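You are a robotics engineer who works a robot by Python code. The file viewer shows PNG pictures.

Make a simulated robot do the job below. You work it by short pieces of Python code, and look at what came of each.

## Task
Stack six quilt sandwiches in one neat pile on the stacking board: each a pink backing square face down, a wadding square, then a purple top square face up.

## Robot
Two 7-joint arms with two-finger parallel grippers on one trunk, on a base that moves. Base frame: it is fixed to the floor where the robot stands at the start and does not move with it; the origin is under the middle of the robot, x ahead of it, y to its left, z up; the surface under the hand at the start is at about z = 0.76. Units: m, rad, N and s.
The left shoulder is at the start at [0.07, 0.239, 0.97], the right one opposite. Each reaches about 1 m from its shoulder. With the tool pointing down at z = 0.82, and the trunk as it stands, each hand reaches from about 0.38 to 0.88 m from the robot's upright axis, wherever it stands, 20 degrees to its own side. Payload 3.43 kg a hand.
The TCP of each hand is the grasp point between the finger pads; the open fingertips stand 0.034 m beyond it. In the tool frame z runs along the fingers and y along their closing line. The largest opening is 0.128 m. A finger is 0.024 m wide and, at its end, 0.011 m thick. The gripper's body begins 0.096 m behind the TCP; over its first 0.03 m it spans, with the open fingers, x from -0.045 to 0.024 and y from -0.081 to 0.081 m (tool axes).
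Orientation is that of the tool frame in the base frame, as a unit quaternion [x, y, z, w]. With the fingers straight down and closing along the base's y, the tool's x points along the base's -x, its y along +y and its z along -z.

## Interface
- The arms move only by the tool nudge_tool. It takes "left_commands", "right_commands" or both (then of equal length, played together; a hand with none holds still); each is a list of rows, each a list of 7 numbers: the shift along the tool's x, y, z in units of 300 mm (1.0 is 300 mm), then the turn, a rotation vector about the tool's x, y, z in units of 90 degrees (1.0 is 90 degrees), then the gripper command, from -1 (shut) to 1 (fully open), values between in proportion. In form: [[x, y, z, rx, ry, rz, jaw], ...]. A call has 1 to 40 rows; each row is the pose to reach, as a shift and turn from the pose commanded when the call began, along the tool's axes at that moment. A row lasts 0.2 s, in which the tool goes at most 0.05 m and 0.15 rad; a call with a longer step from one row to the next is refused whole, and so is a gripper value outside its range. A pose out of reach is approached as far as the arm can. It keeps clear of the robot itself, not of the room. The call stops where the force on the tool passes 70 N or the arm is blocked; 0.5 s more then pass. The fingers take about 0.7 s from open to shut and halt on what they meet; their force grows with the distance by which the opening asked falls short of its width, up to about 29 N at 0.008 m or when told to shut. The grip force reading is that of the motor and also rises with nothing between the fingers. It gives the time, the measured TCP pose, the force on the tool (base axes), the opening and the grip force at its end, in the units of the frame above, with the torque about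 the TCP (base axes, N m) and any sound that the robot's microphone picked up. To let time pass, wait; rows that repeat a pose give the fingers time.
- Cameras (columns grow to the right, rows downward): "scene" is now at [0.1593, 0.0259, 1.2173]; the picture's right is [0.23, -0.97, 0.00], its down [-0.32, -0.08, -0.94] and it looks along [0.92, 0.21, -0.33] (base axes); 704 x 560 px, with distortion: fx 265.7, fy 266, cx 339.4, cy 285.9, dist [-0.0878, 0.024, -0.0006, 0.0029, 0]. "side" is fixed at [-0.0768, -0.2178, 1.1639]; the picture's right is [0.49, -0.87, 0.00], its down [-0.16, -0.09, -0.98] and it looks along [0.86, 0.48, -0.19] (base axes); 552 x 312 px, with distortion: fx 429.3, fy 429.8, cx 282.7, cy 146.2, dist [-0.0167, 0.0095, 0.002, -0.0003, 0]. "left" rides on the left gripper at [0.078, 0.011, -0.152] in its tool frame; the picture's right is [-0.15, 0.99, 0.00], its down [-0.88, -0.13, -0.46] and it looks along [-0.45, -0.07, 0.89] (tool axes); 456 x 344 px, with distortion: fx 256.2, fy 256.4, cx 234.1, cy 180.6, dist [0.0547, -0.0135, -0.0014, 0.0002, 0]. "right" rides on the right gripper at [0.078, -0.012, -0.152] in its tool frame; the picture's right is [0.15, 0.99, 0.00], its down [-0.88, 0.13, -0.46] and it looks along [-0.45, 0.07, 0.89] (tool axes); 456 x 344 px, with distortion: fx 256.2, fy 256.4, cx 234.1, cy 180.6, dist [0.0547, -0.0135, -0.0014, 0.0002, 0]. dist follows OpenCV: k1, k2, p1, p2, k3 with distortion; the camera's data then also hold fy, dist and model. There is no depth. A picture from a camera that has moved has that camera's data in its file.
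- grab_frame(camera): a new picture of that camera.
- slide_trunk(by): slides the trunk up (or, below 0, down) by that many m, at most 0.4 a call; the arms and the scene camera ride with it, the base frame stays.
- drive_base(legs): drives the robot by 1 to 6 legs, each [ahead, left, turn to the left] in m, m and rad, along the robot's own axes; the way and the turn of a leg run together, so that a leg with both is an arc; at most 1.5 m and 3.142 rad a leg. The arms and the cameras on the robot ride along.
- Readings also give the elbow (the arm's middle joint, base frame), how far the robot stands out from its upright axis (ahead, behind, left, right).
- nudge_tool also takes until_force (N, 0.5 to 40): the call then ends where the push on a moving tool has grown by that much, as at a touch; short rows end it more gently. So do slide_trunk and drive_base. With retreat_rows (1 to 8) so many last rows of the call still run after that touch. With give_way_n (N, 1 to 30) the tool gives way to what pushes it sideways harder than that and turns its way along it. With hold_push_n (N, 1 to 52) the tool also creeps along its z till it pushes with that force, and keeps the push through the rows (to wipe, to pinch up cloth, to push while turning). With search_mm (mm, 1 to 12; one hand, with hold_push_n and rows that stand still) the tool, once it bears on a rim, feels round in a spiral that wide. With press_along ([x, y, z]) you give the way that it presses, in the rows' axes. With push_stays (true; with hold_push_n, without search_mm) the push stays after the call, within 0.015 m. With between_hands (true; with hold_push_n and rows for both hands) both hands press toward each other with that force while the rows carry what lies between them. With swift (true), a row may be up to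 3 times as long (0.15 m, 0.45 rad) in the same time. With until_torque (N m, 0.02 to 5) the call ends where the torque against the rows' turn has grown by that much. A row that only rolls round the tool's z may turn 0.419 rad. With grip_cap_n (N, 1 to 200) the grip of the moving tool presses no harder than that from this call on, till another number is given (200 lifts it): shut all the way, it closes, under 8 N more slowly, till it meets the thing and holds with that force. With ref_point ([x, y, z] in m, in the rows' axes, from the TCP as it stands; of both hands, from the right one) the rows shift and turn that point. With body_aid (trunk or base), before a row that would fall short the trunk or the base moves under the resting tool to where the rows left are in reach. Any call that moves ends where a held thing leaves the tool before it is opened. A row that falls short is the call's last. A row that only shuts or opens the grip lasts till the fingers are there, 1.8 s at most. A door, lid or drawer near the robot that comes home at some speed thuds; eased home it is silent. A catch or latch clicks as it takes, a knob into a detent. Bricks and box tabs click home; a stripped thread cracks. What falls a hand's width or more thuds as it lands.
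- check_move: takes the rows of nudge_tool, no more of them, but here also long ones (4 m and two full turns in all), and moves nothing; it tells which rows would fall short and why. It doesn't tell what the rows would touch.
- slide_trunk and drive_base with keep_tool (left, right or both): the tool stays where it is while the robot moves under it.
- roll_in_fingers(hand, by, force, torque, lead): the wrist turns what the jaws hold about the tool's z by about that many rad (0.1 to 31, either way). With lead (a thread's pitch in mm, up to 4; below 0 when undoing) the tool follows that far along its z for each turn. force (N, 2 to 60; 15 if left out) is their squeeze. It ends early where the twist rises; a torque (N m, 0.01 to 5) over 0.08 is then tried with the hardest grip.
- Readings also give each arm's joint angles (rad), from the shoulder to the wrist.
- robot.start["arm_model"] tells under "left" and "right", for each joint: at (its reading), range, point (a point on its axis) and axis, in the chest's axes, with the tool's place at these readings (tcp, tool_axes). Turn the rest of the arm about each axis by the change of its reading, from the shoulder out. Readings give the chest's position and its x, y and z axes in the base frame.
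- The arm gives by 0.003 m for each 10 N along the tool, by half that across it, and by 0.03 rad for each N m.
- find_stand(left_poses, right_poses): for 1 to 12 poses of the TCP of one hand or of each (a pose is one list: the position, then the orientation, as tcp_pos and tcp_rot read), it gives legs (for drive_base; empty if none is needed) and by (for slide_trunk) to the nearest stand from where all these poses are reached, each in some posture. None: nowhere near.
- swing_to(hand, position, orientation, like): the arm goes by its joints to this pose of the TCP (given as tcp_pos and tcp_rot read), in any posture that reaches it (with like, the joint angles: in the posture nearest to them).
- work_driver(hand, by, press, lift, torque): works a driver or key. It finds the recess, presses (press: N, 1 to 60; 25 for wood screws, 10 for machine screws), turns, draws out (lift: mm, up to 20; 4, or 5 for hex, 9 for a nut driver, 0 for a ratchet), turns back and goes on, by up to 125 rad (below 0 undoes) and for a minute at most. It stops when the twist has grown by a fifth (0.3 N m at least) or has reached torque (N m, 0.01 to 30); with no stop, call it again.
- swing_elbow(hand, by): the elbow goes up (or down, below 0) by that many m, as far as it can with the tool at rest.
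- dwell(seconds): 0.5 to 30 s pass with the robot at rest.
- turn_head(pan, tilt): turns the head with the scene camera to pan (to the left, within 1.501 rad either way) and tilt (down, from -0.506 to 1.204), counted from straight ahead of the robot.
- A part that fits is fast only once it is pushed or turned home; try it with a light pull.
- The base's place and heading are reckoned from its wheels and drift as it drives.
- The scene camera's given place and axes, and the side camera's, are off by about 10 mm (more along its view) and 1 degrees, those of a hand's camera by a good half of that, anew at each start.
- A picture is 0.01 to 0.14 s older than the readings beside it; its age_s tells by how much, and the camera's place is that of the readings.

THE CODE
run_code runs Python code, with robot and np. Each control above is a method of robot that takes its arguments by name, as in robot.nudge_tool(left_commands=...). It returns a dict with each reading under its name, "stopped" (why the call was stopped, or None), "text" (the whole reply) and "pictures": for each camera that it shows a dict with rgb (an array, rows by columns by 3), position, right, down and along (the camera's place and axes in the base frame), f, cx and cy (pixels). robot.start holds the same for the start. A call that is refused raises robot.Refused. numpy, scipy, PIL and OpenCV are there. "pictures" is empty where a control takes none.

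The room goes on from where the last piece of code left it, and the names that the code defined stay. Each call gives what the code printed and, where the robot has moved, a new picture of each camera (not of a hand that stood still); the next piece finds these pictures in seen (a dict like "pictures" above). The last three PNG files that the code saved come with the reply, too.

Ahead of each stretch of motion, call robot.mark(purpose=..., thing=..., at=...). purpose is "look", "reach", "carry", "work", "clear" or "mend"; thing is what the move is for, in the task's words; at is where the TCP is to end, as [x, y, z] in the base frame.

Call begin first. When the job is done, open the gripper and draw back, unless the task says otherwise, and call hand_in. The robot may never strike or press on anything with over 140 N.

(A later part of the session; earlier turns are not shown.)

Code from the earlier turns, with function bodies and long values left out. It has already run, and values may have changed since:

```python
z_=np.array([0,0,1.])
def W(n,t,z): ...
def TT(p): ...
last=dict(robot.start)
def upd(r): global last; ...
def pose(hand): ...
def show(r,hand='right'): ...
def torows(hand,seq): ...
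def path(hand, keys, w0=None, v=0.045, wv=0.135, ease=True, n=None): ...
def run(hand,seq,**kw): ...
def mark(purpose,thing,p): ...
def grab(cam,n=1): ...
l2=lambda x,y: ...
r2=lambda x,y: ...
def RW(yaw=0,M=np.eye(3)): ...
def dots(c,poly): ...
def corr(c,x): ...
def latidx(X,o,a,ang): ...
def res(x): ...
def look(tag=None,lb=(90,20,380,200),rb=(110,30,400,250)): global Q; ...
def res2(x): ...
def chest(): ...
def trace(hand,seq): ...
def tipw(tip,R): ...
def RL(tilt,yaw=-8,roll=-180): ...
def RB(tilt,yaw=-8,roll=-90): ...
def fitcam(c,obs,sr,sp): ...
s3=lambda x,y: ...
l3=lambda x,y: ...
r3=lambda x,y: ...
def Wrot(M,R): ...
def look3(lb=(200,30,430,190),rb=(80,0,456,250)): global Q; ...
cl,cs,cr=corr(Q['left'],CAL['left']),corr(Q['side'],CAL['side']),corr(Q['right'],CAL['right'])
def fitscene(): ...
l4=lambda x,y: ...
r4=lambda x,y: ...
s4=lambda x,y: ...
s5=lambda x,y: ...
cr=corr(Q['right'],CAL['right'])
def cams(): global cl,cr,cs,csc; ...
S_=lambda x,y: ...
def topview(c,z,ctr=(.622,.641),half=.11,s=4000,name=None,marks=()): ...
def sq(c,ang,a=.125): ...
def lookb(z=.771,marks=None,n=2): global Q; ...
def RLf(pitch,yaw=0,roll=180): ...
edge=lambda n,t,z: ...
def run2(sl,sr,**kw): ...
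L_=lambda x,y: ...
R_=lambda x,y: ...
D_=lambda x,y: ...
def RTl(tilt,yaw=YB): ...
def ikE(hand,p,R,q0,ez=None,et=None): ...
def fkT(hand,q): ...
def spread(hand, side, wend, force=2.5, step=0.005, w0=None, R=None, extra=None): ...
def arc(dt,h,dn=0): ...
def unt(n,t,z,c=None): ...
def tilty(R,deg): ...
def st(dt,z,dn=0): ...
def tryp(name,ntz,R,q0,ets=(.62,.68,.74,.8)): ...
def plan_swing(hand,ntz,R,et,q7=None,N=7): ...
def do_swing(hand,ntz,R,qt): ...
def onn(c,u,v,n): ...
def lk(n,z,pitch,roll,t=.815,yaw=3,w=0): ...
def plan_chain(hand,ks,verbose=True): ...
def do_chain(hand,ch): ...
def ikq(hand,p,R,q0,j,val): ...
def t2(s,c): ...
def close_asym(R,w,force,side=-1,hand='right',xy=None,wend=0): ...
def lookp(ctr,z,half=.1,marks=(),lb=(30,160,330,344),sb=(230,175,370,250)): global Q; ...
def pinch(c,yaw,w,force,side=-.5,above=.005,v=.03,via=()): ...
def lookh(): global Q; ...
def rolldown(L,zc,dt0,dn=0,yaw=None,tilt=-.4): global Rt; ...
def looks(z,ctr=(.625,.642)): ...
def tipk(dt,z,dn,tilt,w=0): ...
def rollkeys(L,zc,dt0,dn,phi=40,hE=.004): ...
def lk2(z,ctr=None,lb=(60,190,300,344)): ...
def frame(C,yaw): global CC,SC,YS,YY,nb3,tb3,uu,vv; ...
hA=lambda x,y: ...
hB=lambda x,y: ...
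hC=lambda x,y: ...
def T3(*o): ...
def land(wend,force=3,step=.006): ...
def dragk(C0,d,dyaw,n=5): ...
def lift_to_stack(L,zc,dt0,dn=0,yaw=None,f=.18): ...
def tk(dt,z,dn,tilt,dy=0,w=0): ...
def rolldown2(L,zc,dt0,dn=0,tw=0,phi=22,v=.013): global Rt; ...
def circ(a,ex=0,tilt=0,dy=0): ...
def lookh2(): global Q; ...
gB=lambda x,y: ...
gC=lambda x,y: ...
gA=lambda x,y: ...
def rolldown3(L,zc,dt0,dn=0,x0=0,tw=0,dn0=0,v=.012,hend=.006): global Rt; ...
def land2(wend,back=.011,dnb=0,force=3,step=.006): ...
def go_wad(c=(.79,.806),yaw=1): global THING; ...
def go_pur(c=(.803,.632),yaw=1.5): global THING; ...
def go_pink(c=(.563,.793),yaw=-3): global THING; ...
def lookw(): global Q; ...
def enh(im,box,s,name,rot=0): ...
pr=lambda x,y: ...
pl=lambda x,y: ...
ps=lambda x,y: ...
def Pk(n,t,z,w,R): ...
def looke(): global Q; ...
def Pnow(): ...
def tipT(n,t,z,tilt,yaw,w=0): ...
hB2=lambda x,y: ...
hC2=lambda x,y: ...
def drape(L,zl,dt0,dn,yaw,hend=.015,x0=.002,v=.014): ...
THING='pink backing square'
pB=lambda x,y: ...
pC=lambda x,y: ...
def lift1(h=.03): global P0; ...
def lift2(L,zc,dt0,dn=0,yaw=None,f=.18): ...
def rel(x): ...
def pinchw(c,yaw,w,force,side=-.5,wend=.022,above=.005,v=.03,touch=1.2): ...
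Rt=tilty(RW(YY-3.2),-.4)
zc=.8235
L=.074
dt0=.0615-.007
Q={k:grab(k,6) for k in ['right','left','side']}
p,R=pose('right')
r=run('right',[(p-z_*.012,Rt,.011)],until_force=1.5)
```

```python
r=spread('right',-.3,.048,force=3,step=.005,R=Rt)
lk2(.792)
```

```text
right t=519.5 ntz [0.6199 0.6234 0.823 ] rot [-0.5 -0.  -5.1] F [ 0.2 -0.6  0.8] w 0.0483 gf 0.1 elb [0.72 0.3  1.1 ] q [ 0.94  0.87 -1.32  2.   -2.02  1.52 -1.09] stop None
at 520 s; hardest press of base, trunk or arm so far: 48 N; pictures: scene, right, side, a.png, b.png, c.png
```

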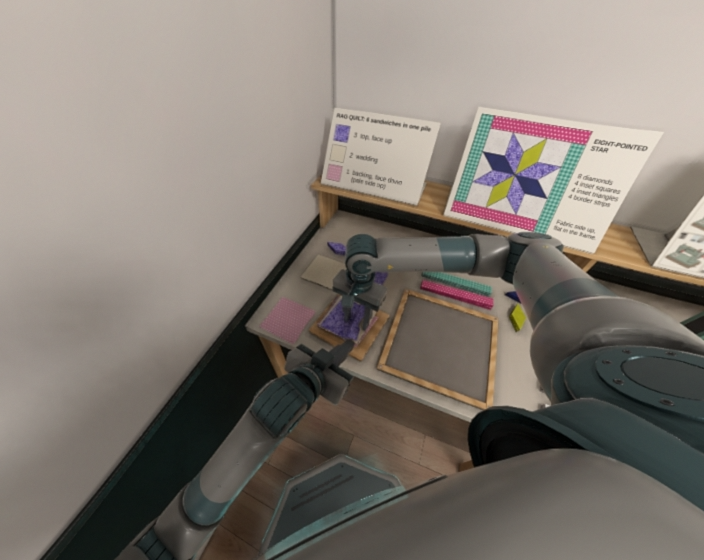

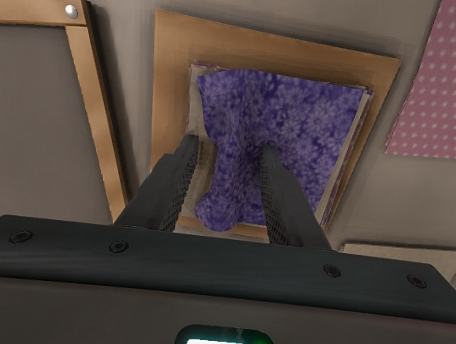

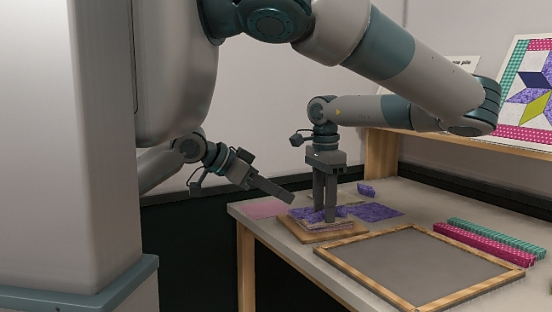

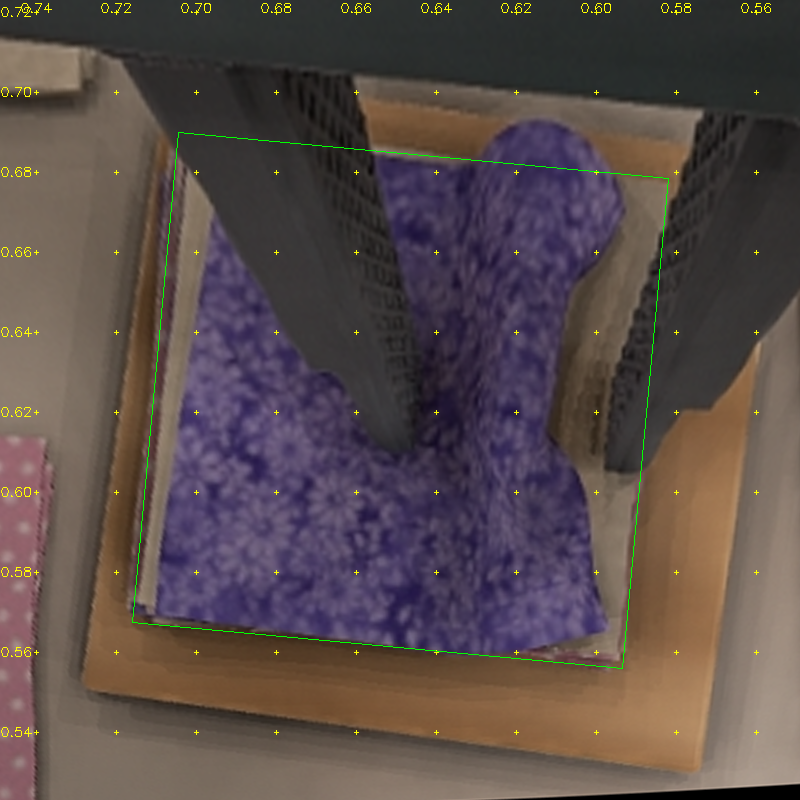

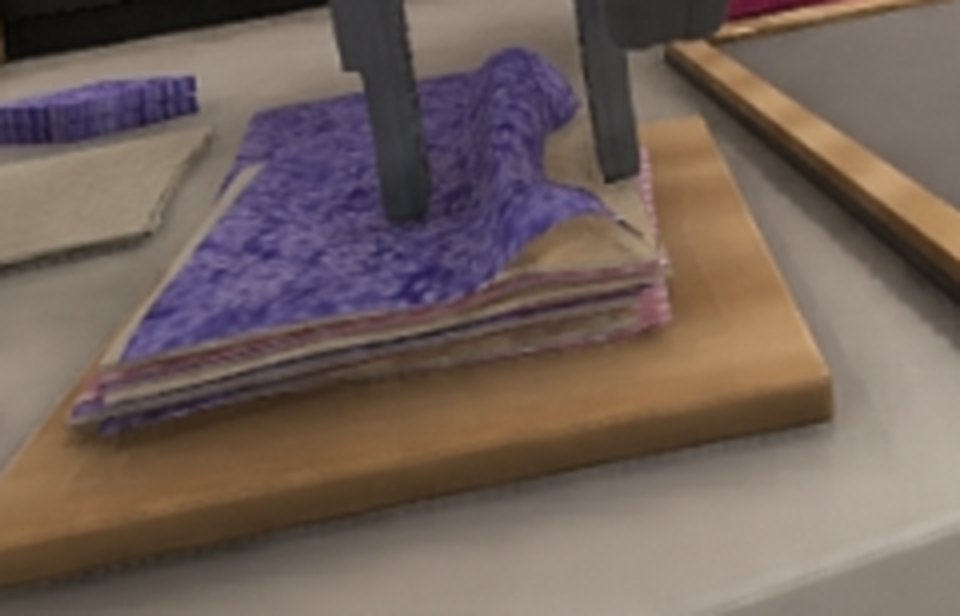

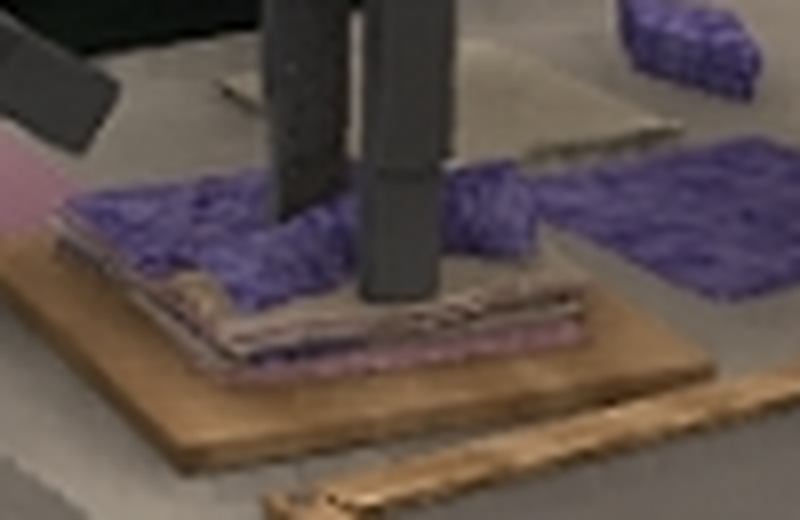

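```python
def iron(c,w0,w1,side,yaw=None,up=.022,force=2.5,zc0=.823,v=.022,purpose='mend',wl=None):
    p,R=pose('right');Rs=RW(YY if yaw is None else yaw);pe=W(c[0],c[1],zc0);mark(purpose,THING,pe)
    wl=last['right_width'] if wl is None else wl
    r=run('right',path('right',[(p+z_*up*.8,R,wl),((p+pe)/2+z_*(up+.003),Rs,(wl+w0)/2),(pe+z_*up*.8,Rs,w0),(pe+z_*.007,Rs,w0)],v=v))
    r=run('right',[(pe-z_*.006,Rs,w0)],until_force=1.5)
    print('contact',TT(r['right_tcp_pos'])[2])
    return Rs
Rs=iron((.571,.629),.030,.043,-.6)
lk2(.792)
```

```text
right t=521.2 ntz [0.5726 0.6282 0.8291] rot [ 0.1  0.6 -5.2] F [-0.  -0.1 -0.2] w 0.0294 gf 0.0 elb [0.71 0.32 1.08] q [ 0.93  0.82 -1.33  2.09 -2.05  1.56 -0.96] stop None
right t=522.4 ntz [0.5712 0.6282 0.825 ] rot [-0.3  0.  -5.1] F [-0.1 -0.6  1. ] w 0.0295 gf 0.2 elb [0.71 0.32 1.08] q [ 0.92  0.82 -1.34  2.08 -2.07  1.57 -0.96] stop stopped in row 1 (right hand): the force on the tool changed by as much as was asked; the commanded pose now lies on the row's line, as far along as the tool got
contact 0.825
at 522 s; hardest press of base, trunk or arm so far: 48 N; pictures: scene, right, side, a.png, b.png, c.png
```

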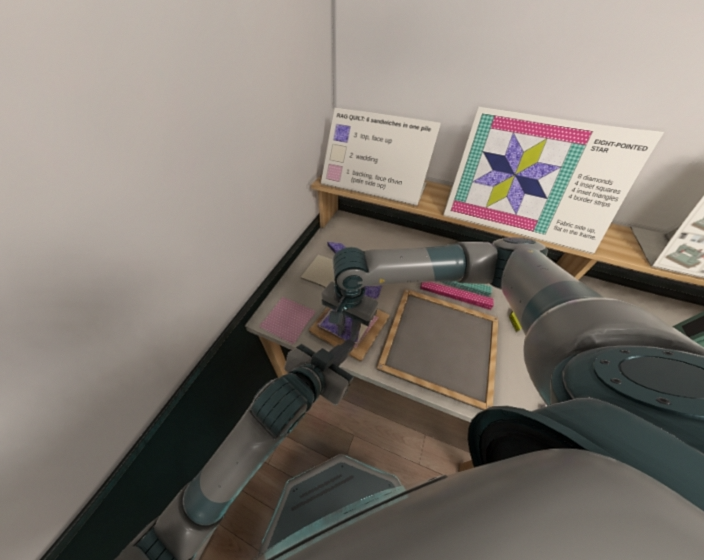

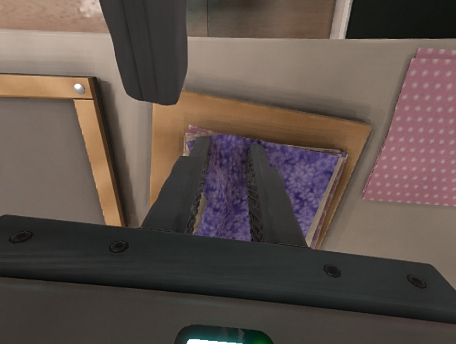

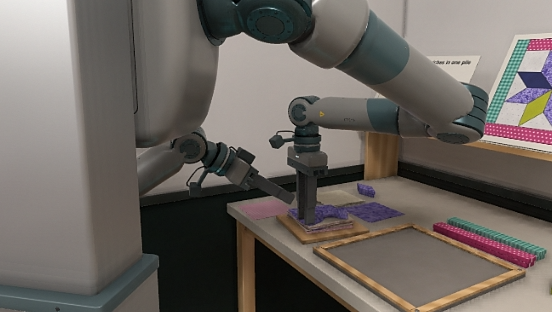

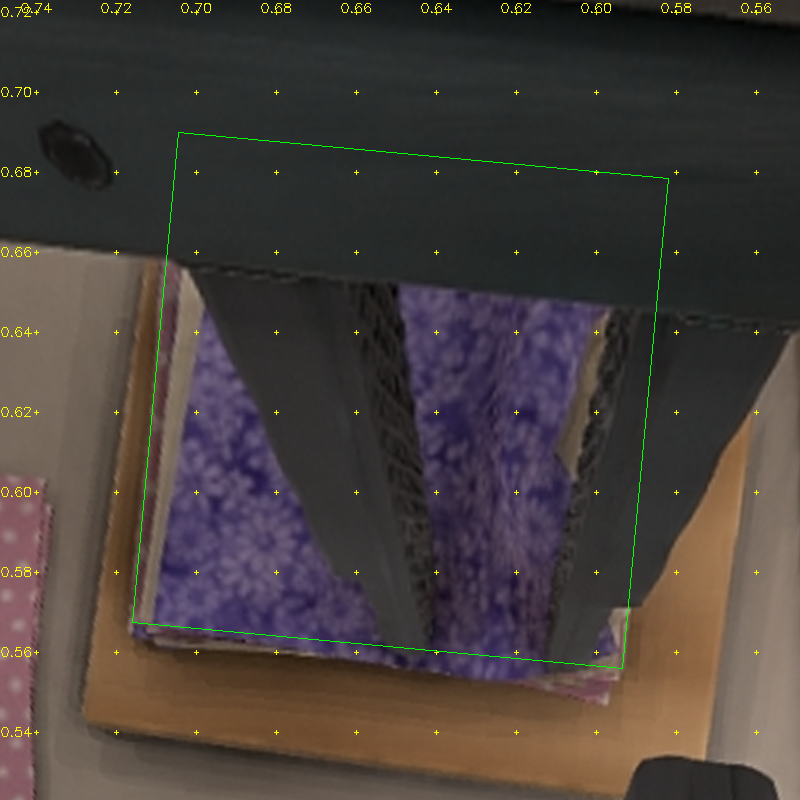

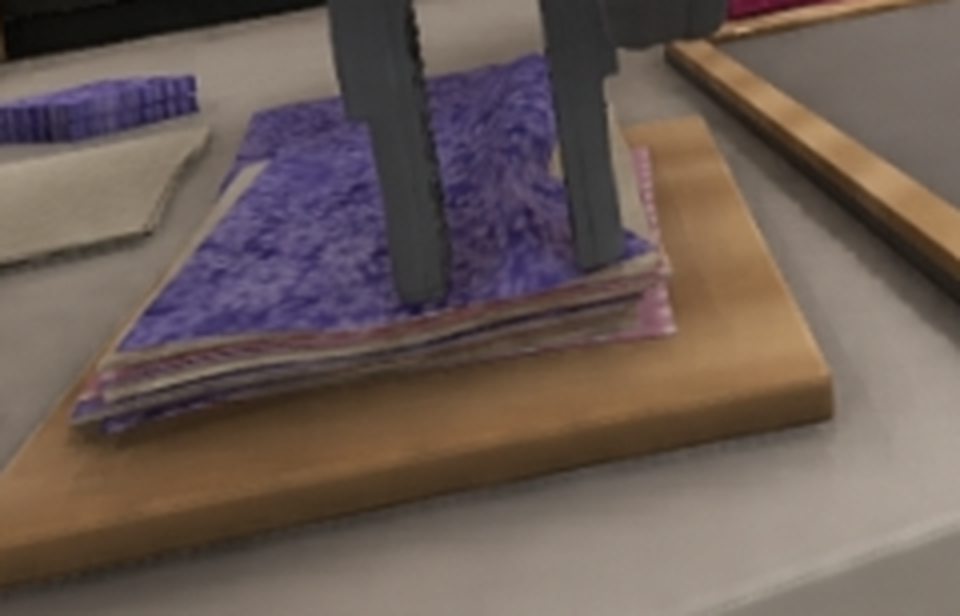

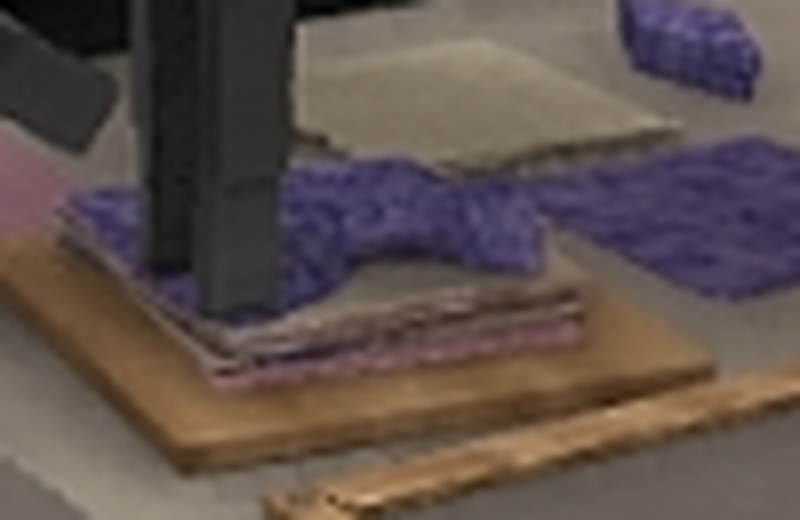

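```python
r=spread('right',-.8,.040,force=2.5,step=.005,R=Rs)
lk2(.792)
enh(Q['side']['rgb'],(295,198,360,238),16,'c.png')
```

```text
right t=528.1 ntz [0.5718 0.6254 0.8228] rot [ 0.4 -0.1 -5.6] F [-0.3  0.6  2.6] w 0.0402 gf 0.6 elb [0.71 0.31 1.08] q [ 0.92  0.83 -1.34  2.1  -2.08  1.56 -0.95] stop None
at 528 s; hardest press of base, trunk or arm so far: 48 N; pictures: scene, right, side, a.png, b.png, c.png
```

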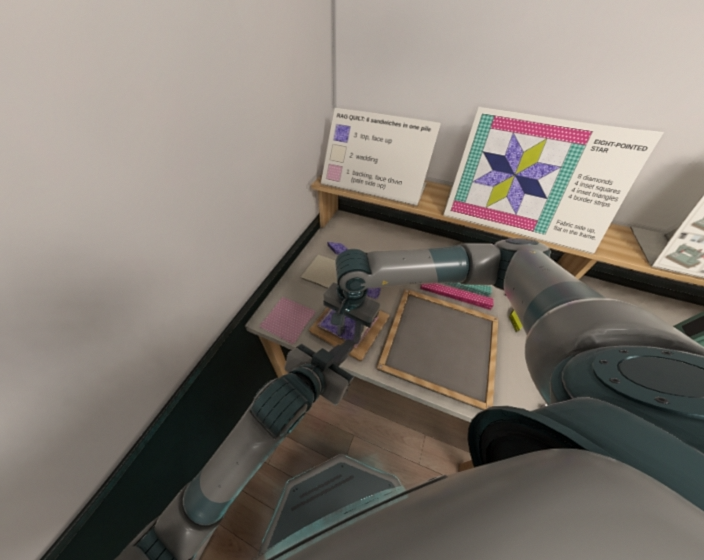

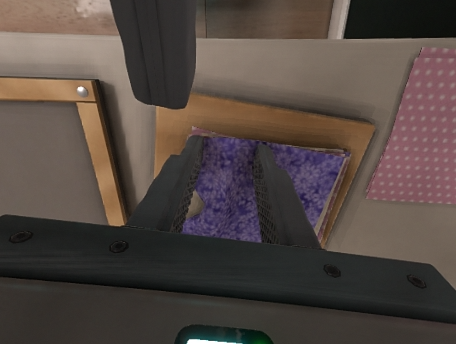

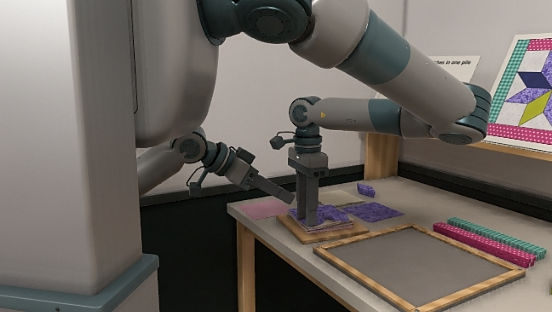

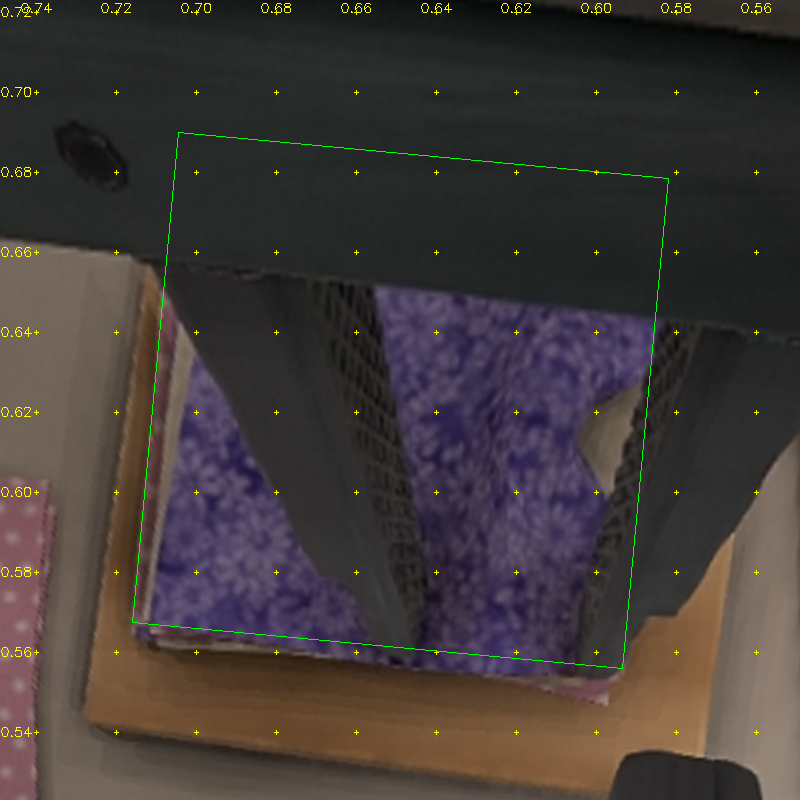

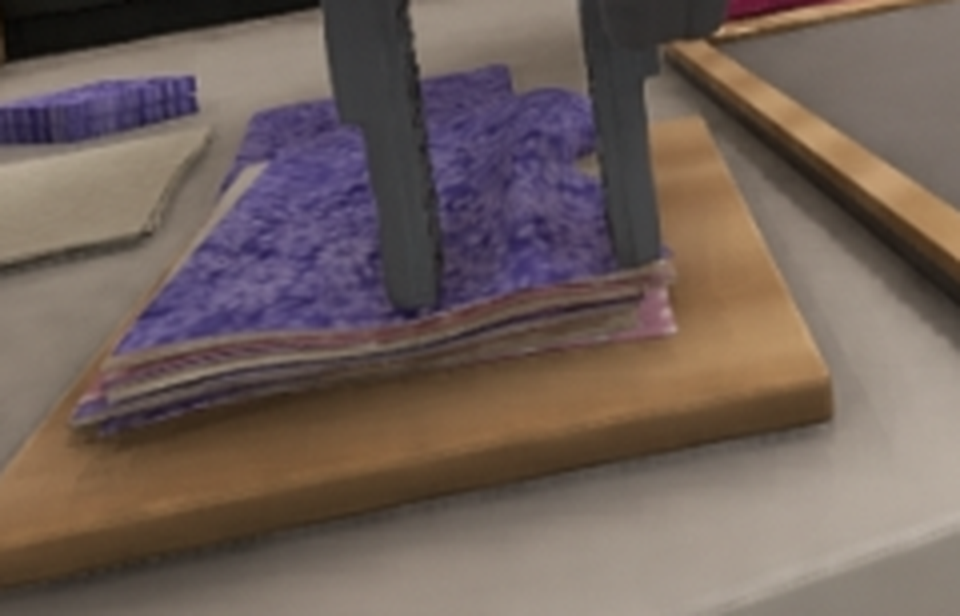

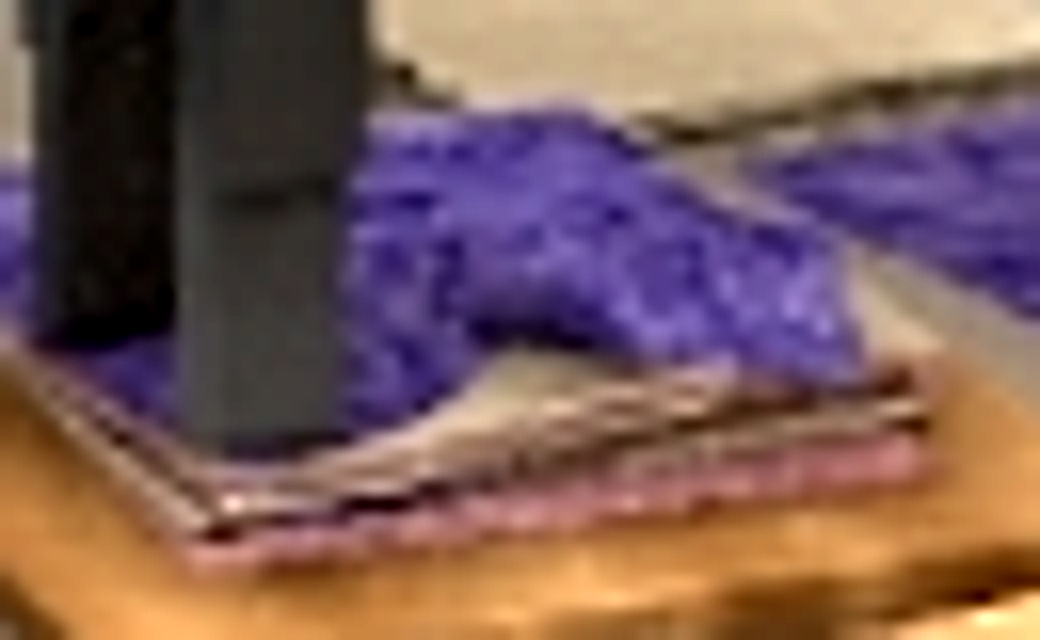

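```python
p,R=pose('right');pe=W(.655,.622,.846);mark('mend',THING,W(.662,.62,.823))
r=run('right',path('right',[(p+z_*.018,R,.040),((p+pe)/2*[1,1,0]+z_*.849,Rs,.038),(pe,Rs,.036)],v=.022))
lk2(.792)
enh(Q['side']['rgb'],(295,198,360,238),16,'c.png')
```

```text
right t=529.9 ntz [0.6526 0.6218 0.8466] rot [-0.2 -0.1 -5.4] F [-0.5 -0.3  0.3] w 0.0363 gf 0.1 elb [0.73 0.29 1.11] q [ 0.98  0.91 -1.28  1.96 -1.97  1.53 -1.17] stop None
at 530 s; hardest press of base, trunk or arm so far: 48 N; pictures: scene, right, side, a.png, b.png, c.png
```

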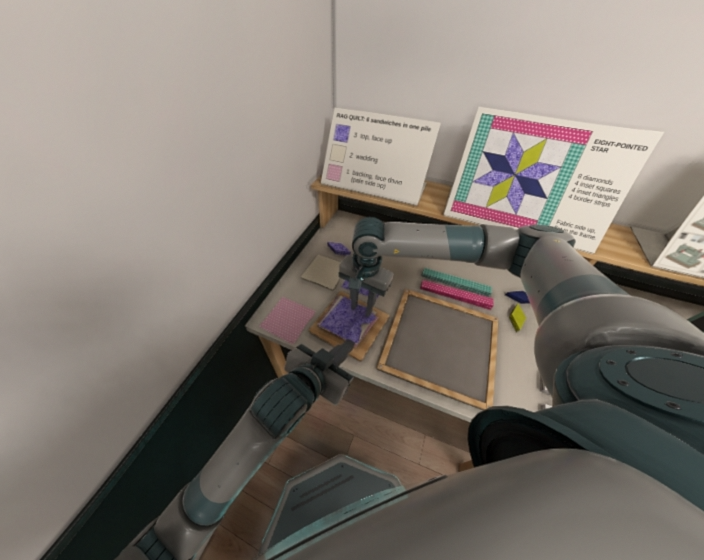

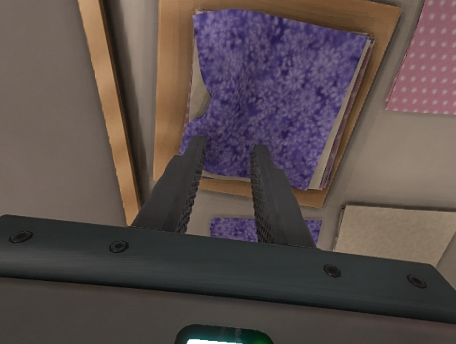

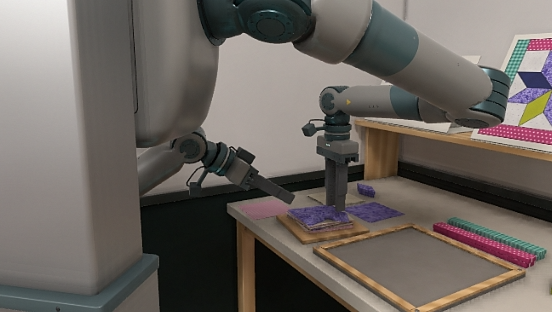

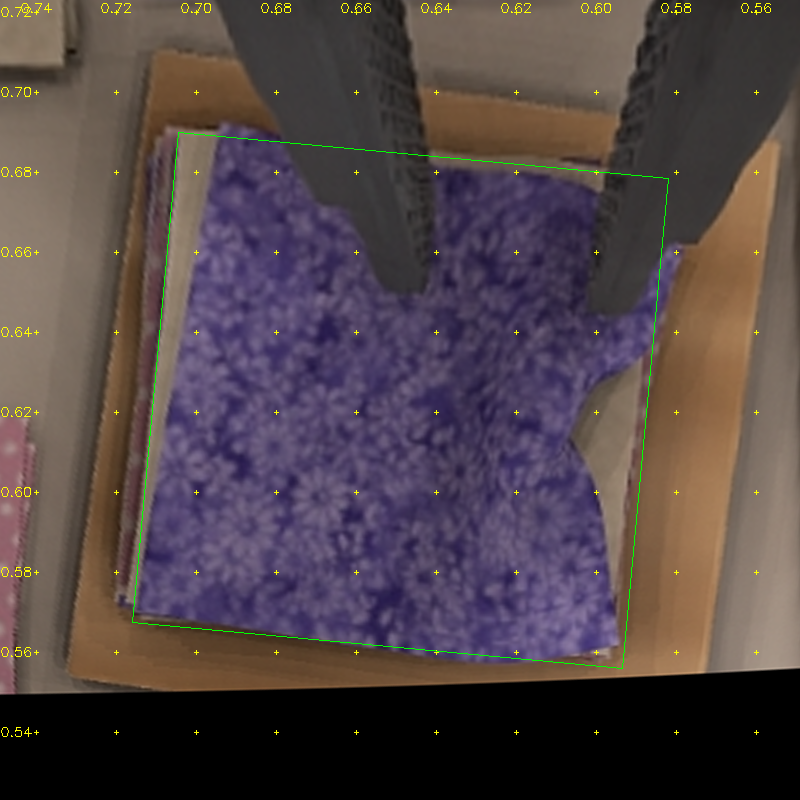

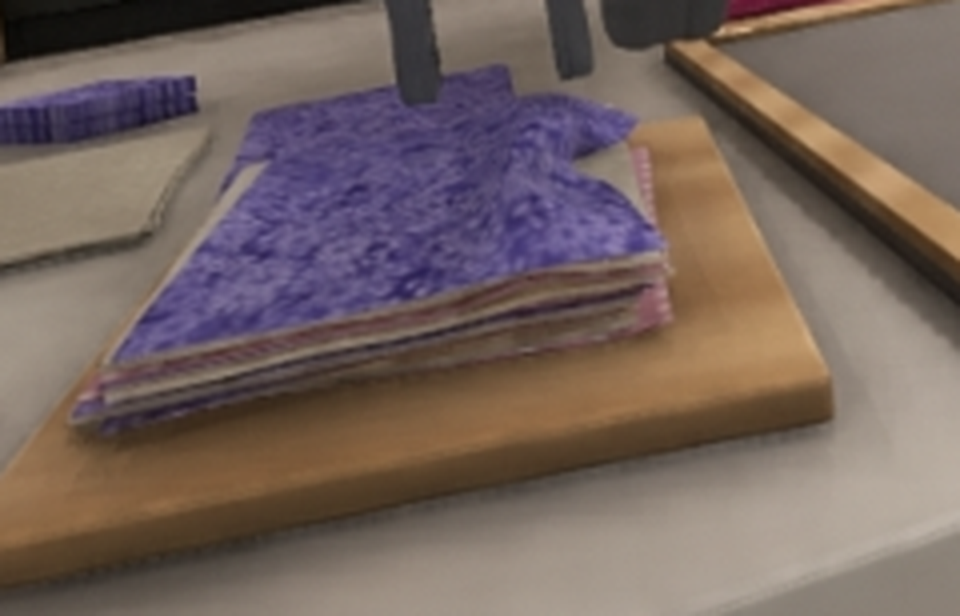

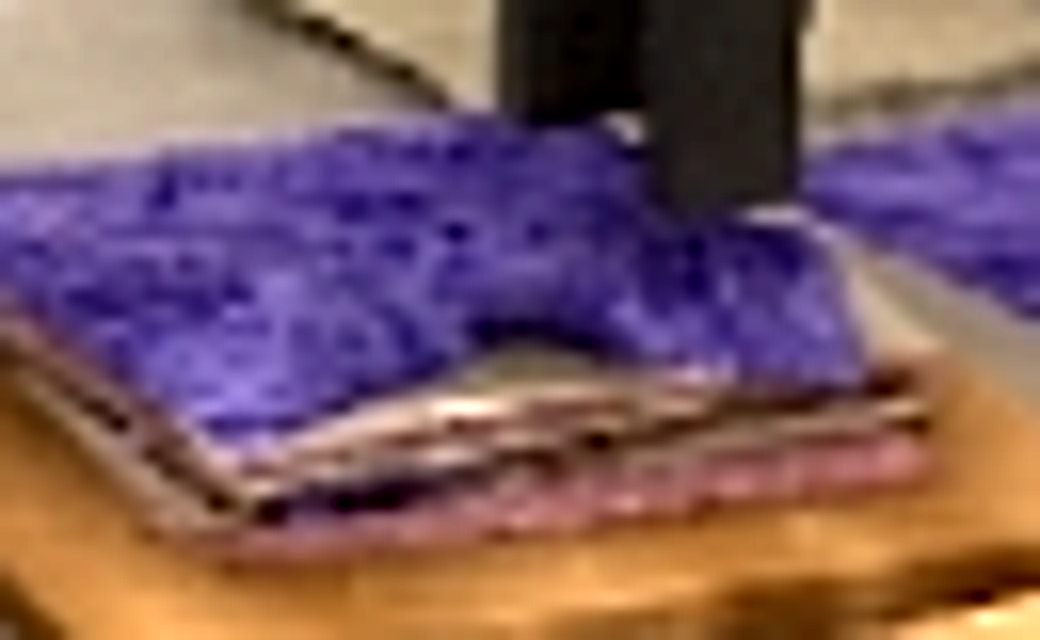

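```python
kB=lambda x,y:(cl,455-(60+x/4-.5),343-(190+y/4-.5))
kC=lambda x,y:(cs,295+x/16-.5,198+y/16-.5)
T3(kB(638,120),kC(858,383));T3(kB(668,242),kC(225,462));T3(kB(572,162),kC(490,345));T3(kB(560,93),kC(790,225))
Q={k:grab(k,6) for k in ['right','left','side']};cams()
enh(Q['left']['rgb'],(165,200,245,270),12,'b.png',180);enh(Q['right']['rgb'],(165,0,275,185),6,'a.png')
print(robot.start['arm_model']['right'].keys() if isinstance(robot.start['arm_model']['right'],dict) else '')
for yw in (40,60,85,-50,-95):
    k=(W(.62,.60,.845),RW(yw),.05);print(yw,robot.check_move(right_commands=torows('right',[k]))['text'][:150])
```

```text
[0.6612 0.5765 0.7868] [0.0017, 0.0017]
[0.5561 0.5906 0.791 ] [0.0015, 0.0015]
[0.6127 0.6047 0.794 ] [0.0021, 0.0021]
[0.6661 0.601  0.8018] [0.0002, 0.0002]
dict_keys(['at', 'range', 'point', 'axis', 'slides', 'tcp', 'tool_axes'])
40 every row is in reach
60 every row is in reach
85 every row is in reach
-50 every row is in reach
-95 every row is in reach
at 530 s; hardest press of base, trunk or arm so far: 48 N; pictures: scene, side, b.png, a.png
```

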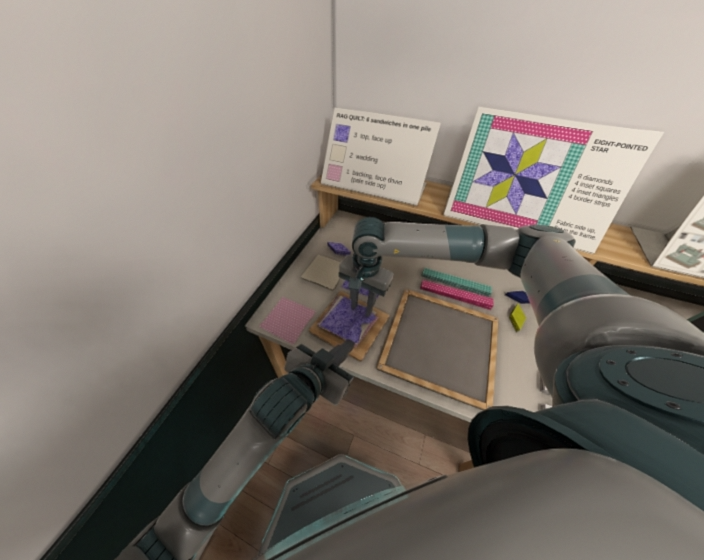

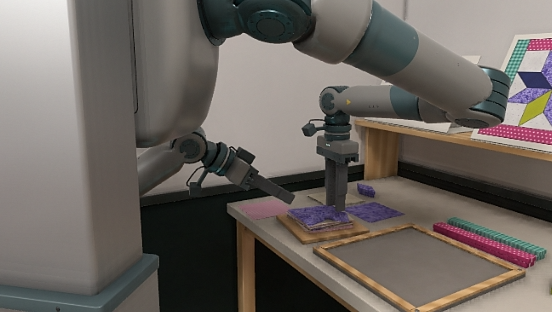

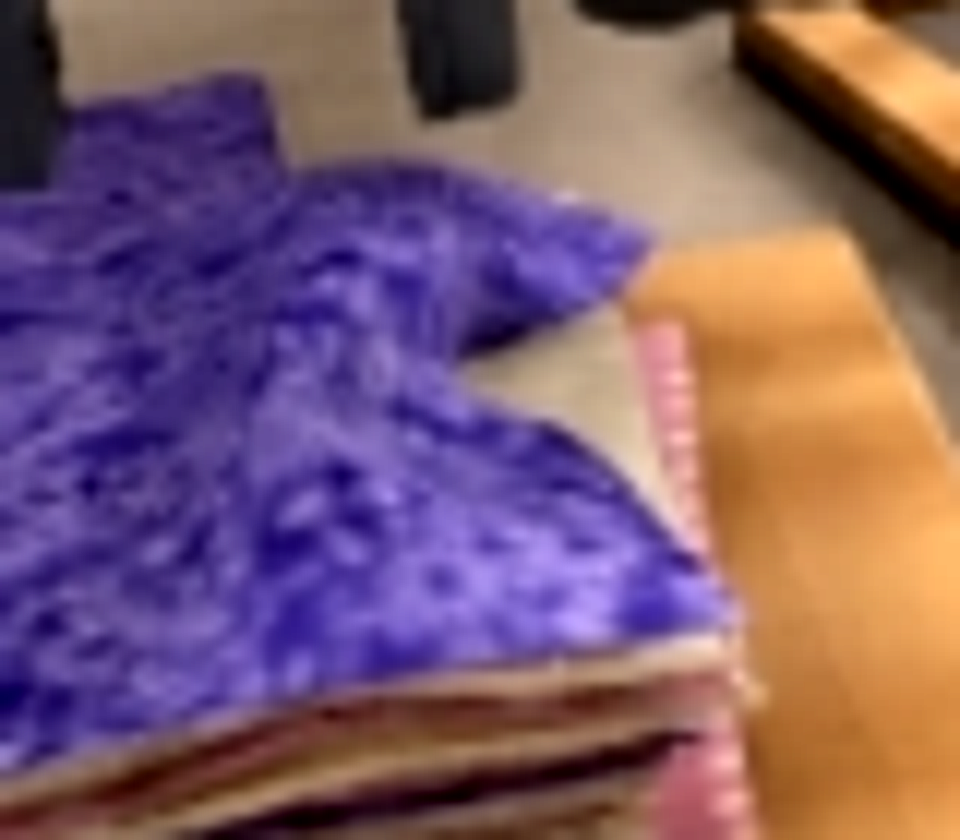

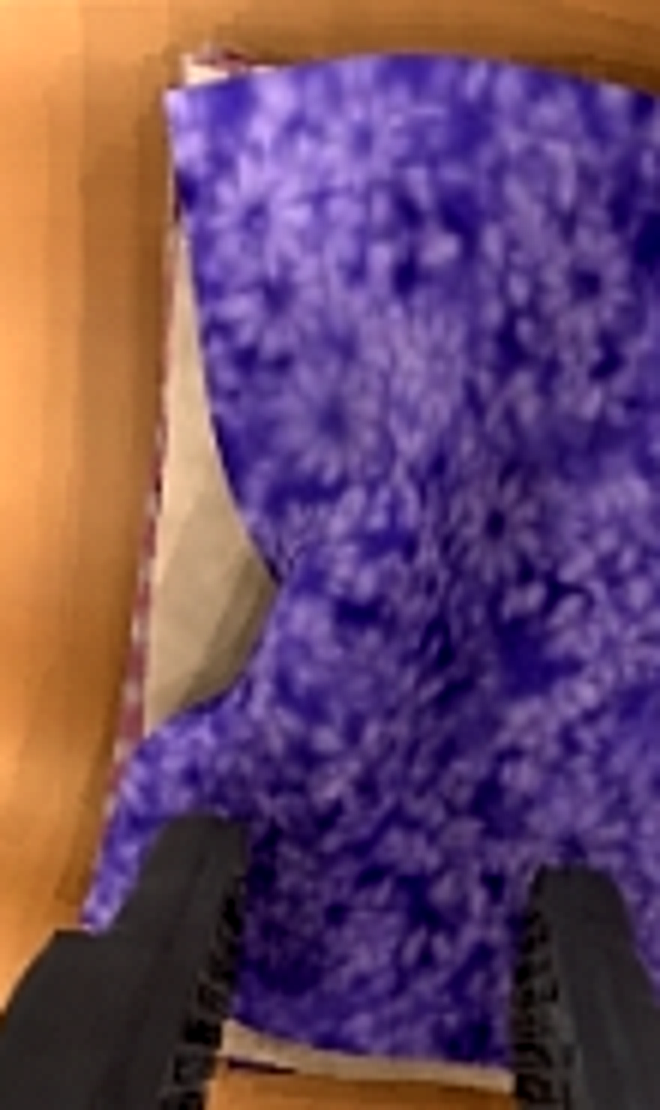

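```python
Rs=RW(83);pe=W(.6145,.5985,.823);w0=.064;mark('mend',THING,pe)
p,R=pose('right')
r=run('right',path('right',[((p+pe)/2*[1,1,0]+z_*.848,RW(38),.05),(pe+z_*.02,Rs,w0),(pe+z_*.008,Rs,w0)],v=.022))
r=run('right',[(pe-z_*.006,Rs,w0)],until_force=1.5)
Q={k:grab(k,3) for k in ['right','left','side']};cams()
topview(cr,.792,ctr=(CC[0],CC[1]),half=.1,name='a.png',marks=[sq(CC,YY,.123)])
enh(Q['left']['rgb'],(150,200,245,280),12,'b.png',180);enh(Q['side']['rgb'],(295,198,360,238),16,'c.png')
```

```text
right t=533.3 ntz [0.616  0.5966 0.8299] rot [-0.   0.1 83.2] F [-0.8  0.8  0.5] w 0.0642 gf 0.0 elb [0.73 0.29 1.13] q [ 1.04  0.95 -1.47  2.08 -2.    1.43 -2.57] stop None
right t=534.6 ntz [0.6154 0.5994 0.8242] rot [-0.   0.1 83.2] F [-0.8 -0.5  1.2] w 0.0642 gf 0.0 elb [0.73 0.29 1.12] q [ 1.03  0.94 -1.47  2.06 -2.01  1.43 -2.57] stop stopped in row 1 (right hand): the force on the tool changed by as much as was asked; the commanded pose now lies on the row's line, as far along as the tool got
at 535 s; hardest press of base, trunk or arm so far: 48 N; pictures: scene, right, side, a.png, b.png, c.png
```

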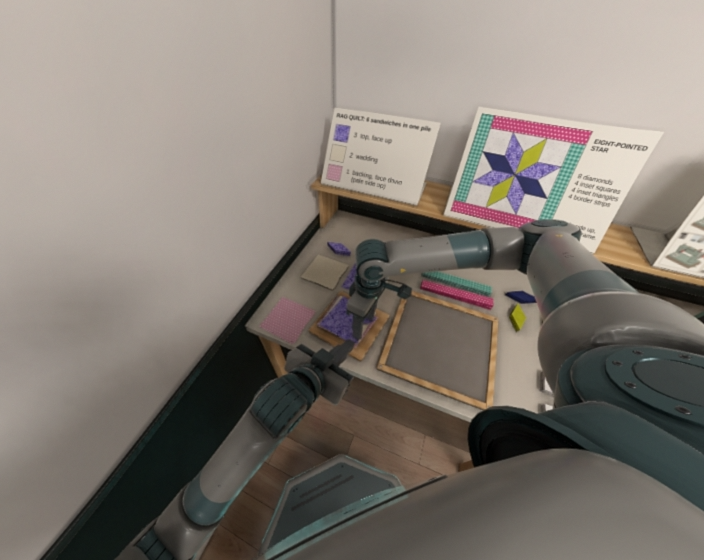

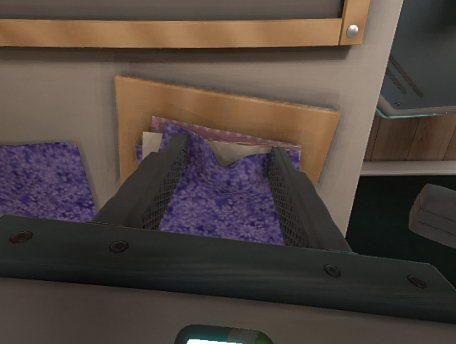

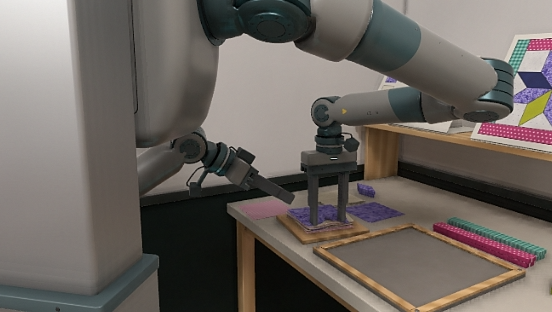

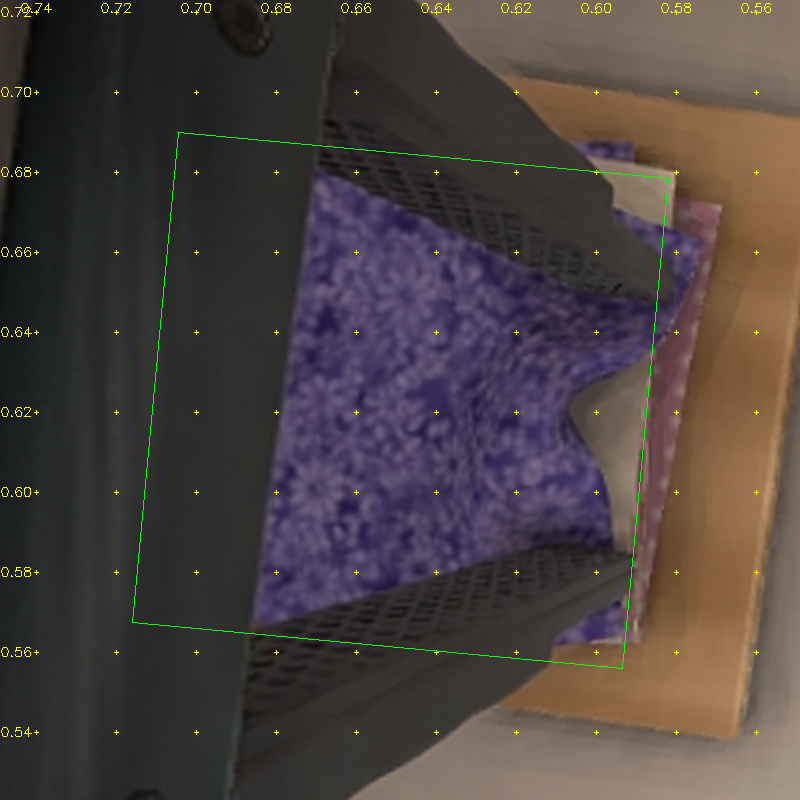

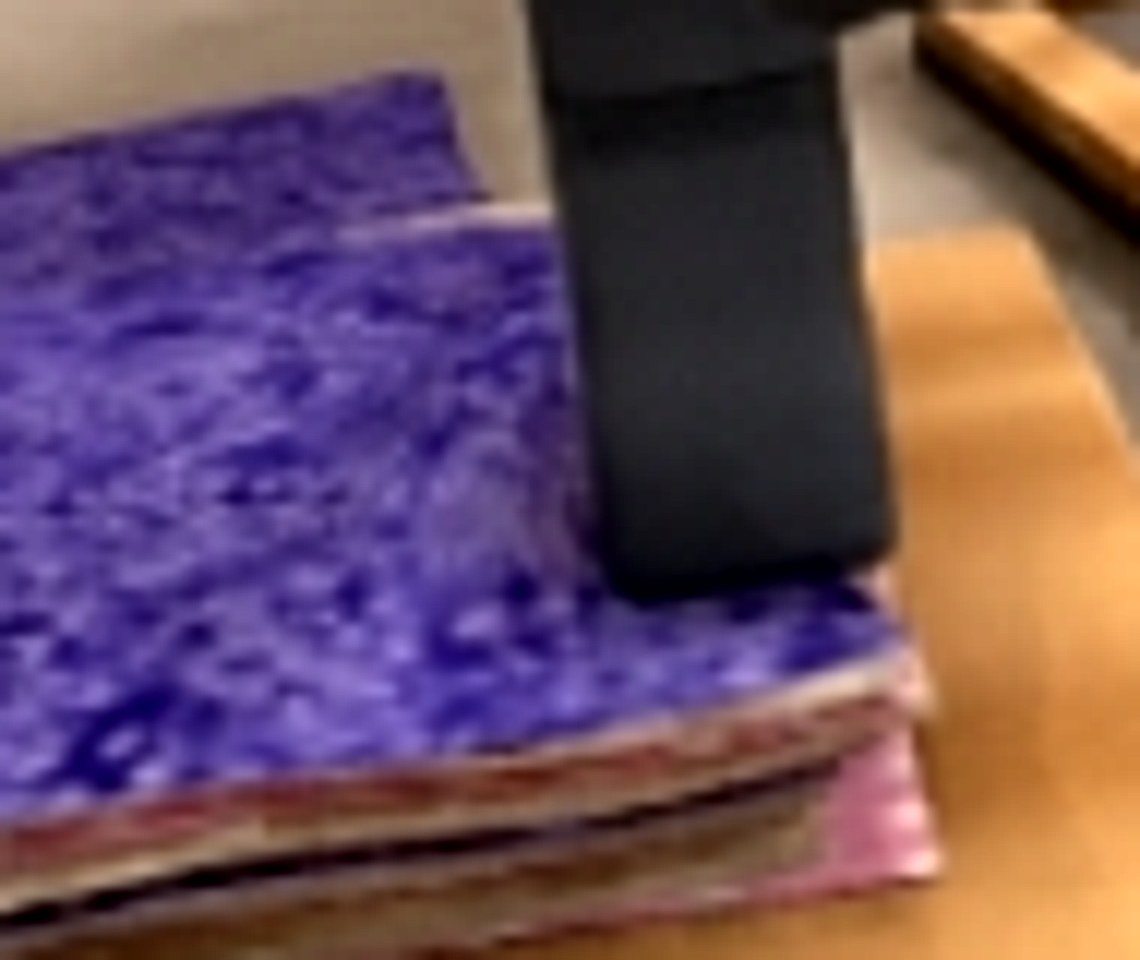

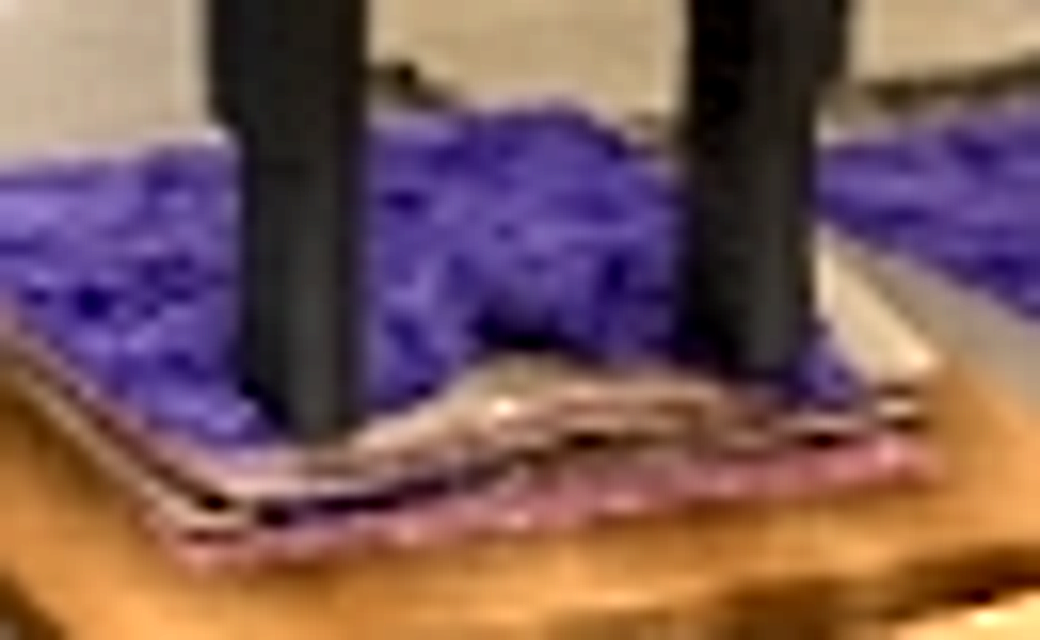

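```python
r=spread('right',-.9,.0795,force=2.5,step=.005,R=Rs)
Q={k:grab(k,3) for k in ['right','left','side']};cams()
topview(cr,.792,ctr=(CC[0],CC[1]),half=.1,name='a.png',marks=[sq(CC,YY,.123)])
enh(Q['left']['rgb'],(60,200,245,300),6,'b.png',180);enh(Q['side']['rgb'],(280,198,360,238),14,'c.png')
```

```text
right t=536.2 ntz [0.6223 0.598  0.8228] rot [ 0.3 -0.1 82.7] F [-0.8 -0.   0.6] w 0.0792 gf 0.1 elb [0.73 0.28 1.13] q [ 1.03  0.95 -1.47  2.05 -2.01  1.42 -2.59] stop None
at 536 s; hardest press of base, trunk or arm so far: 48 N; pictures: scene, right, side, a.png, b.png, c.png
```

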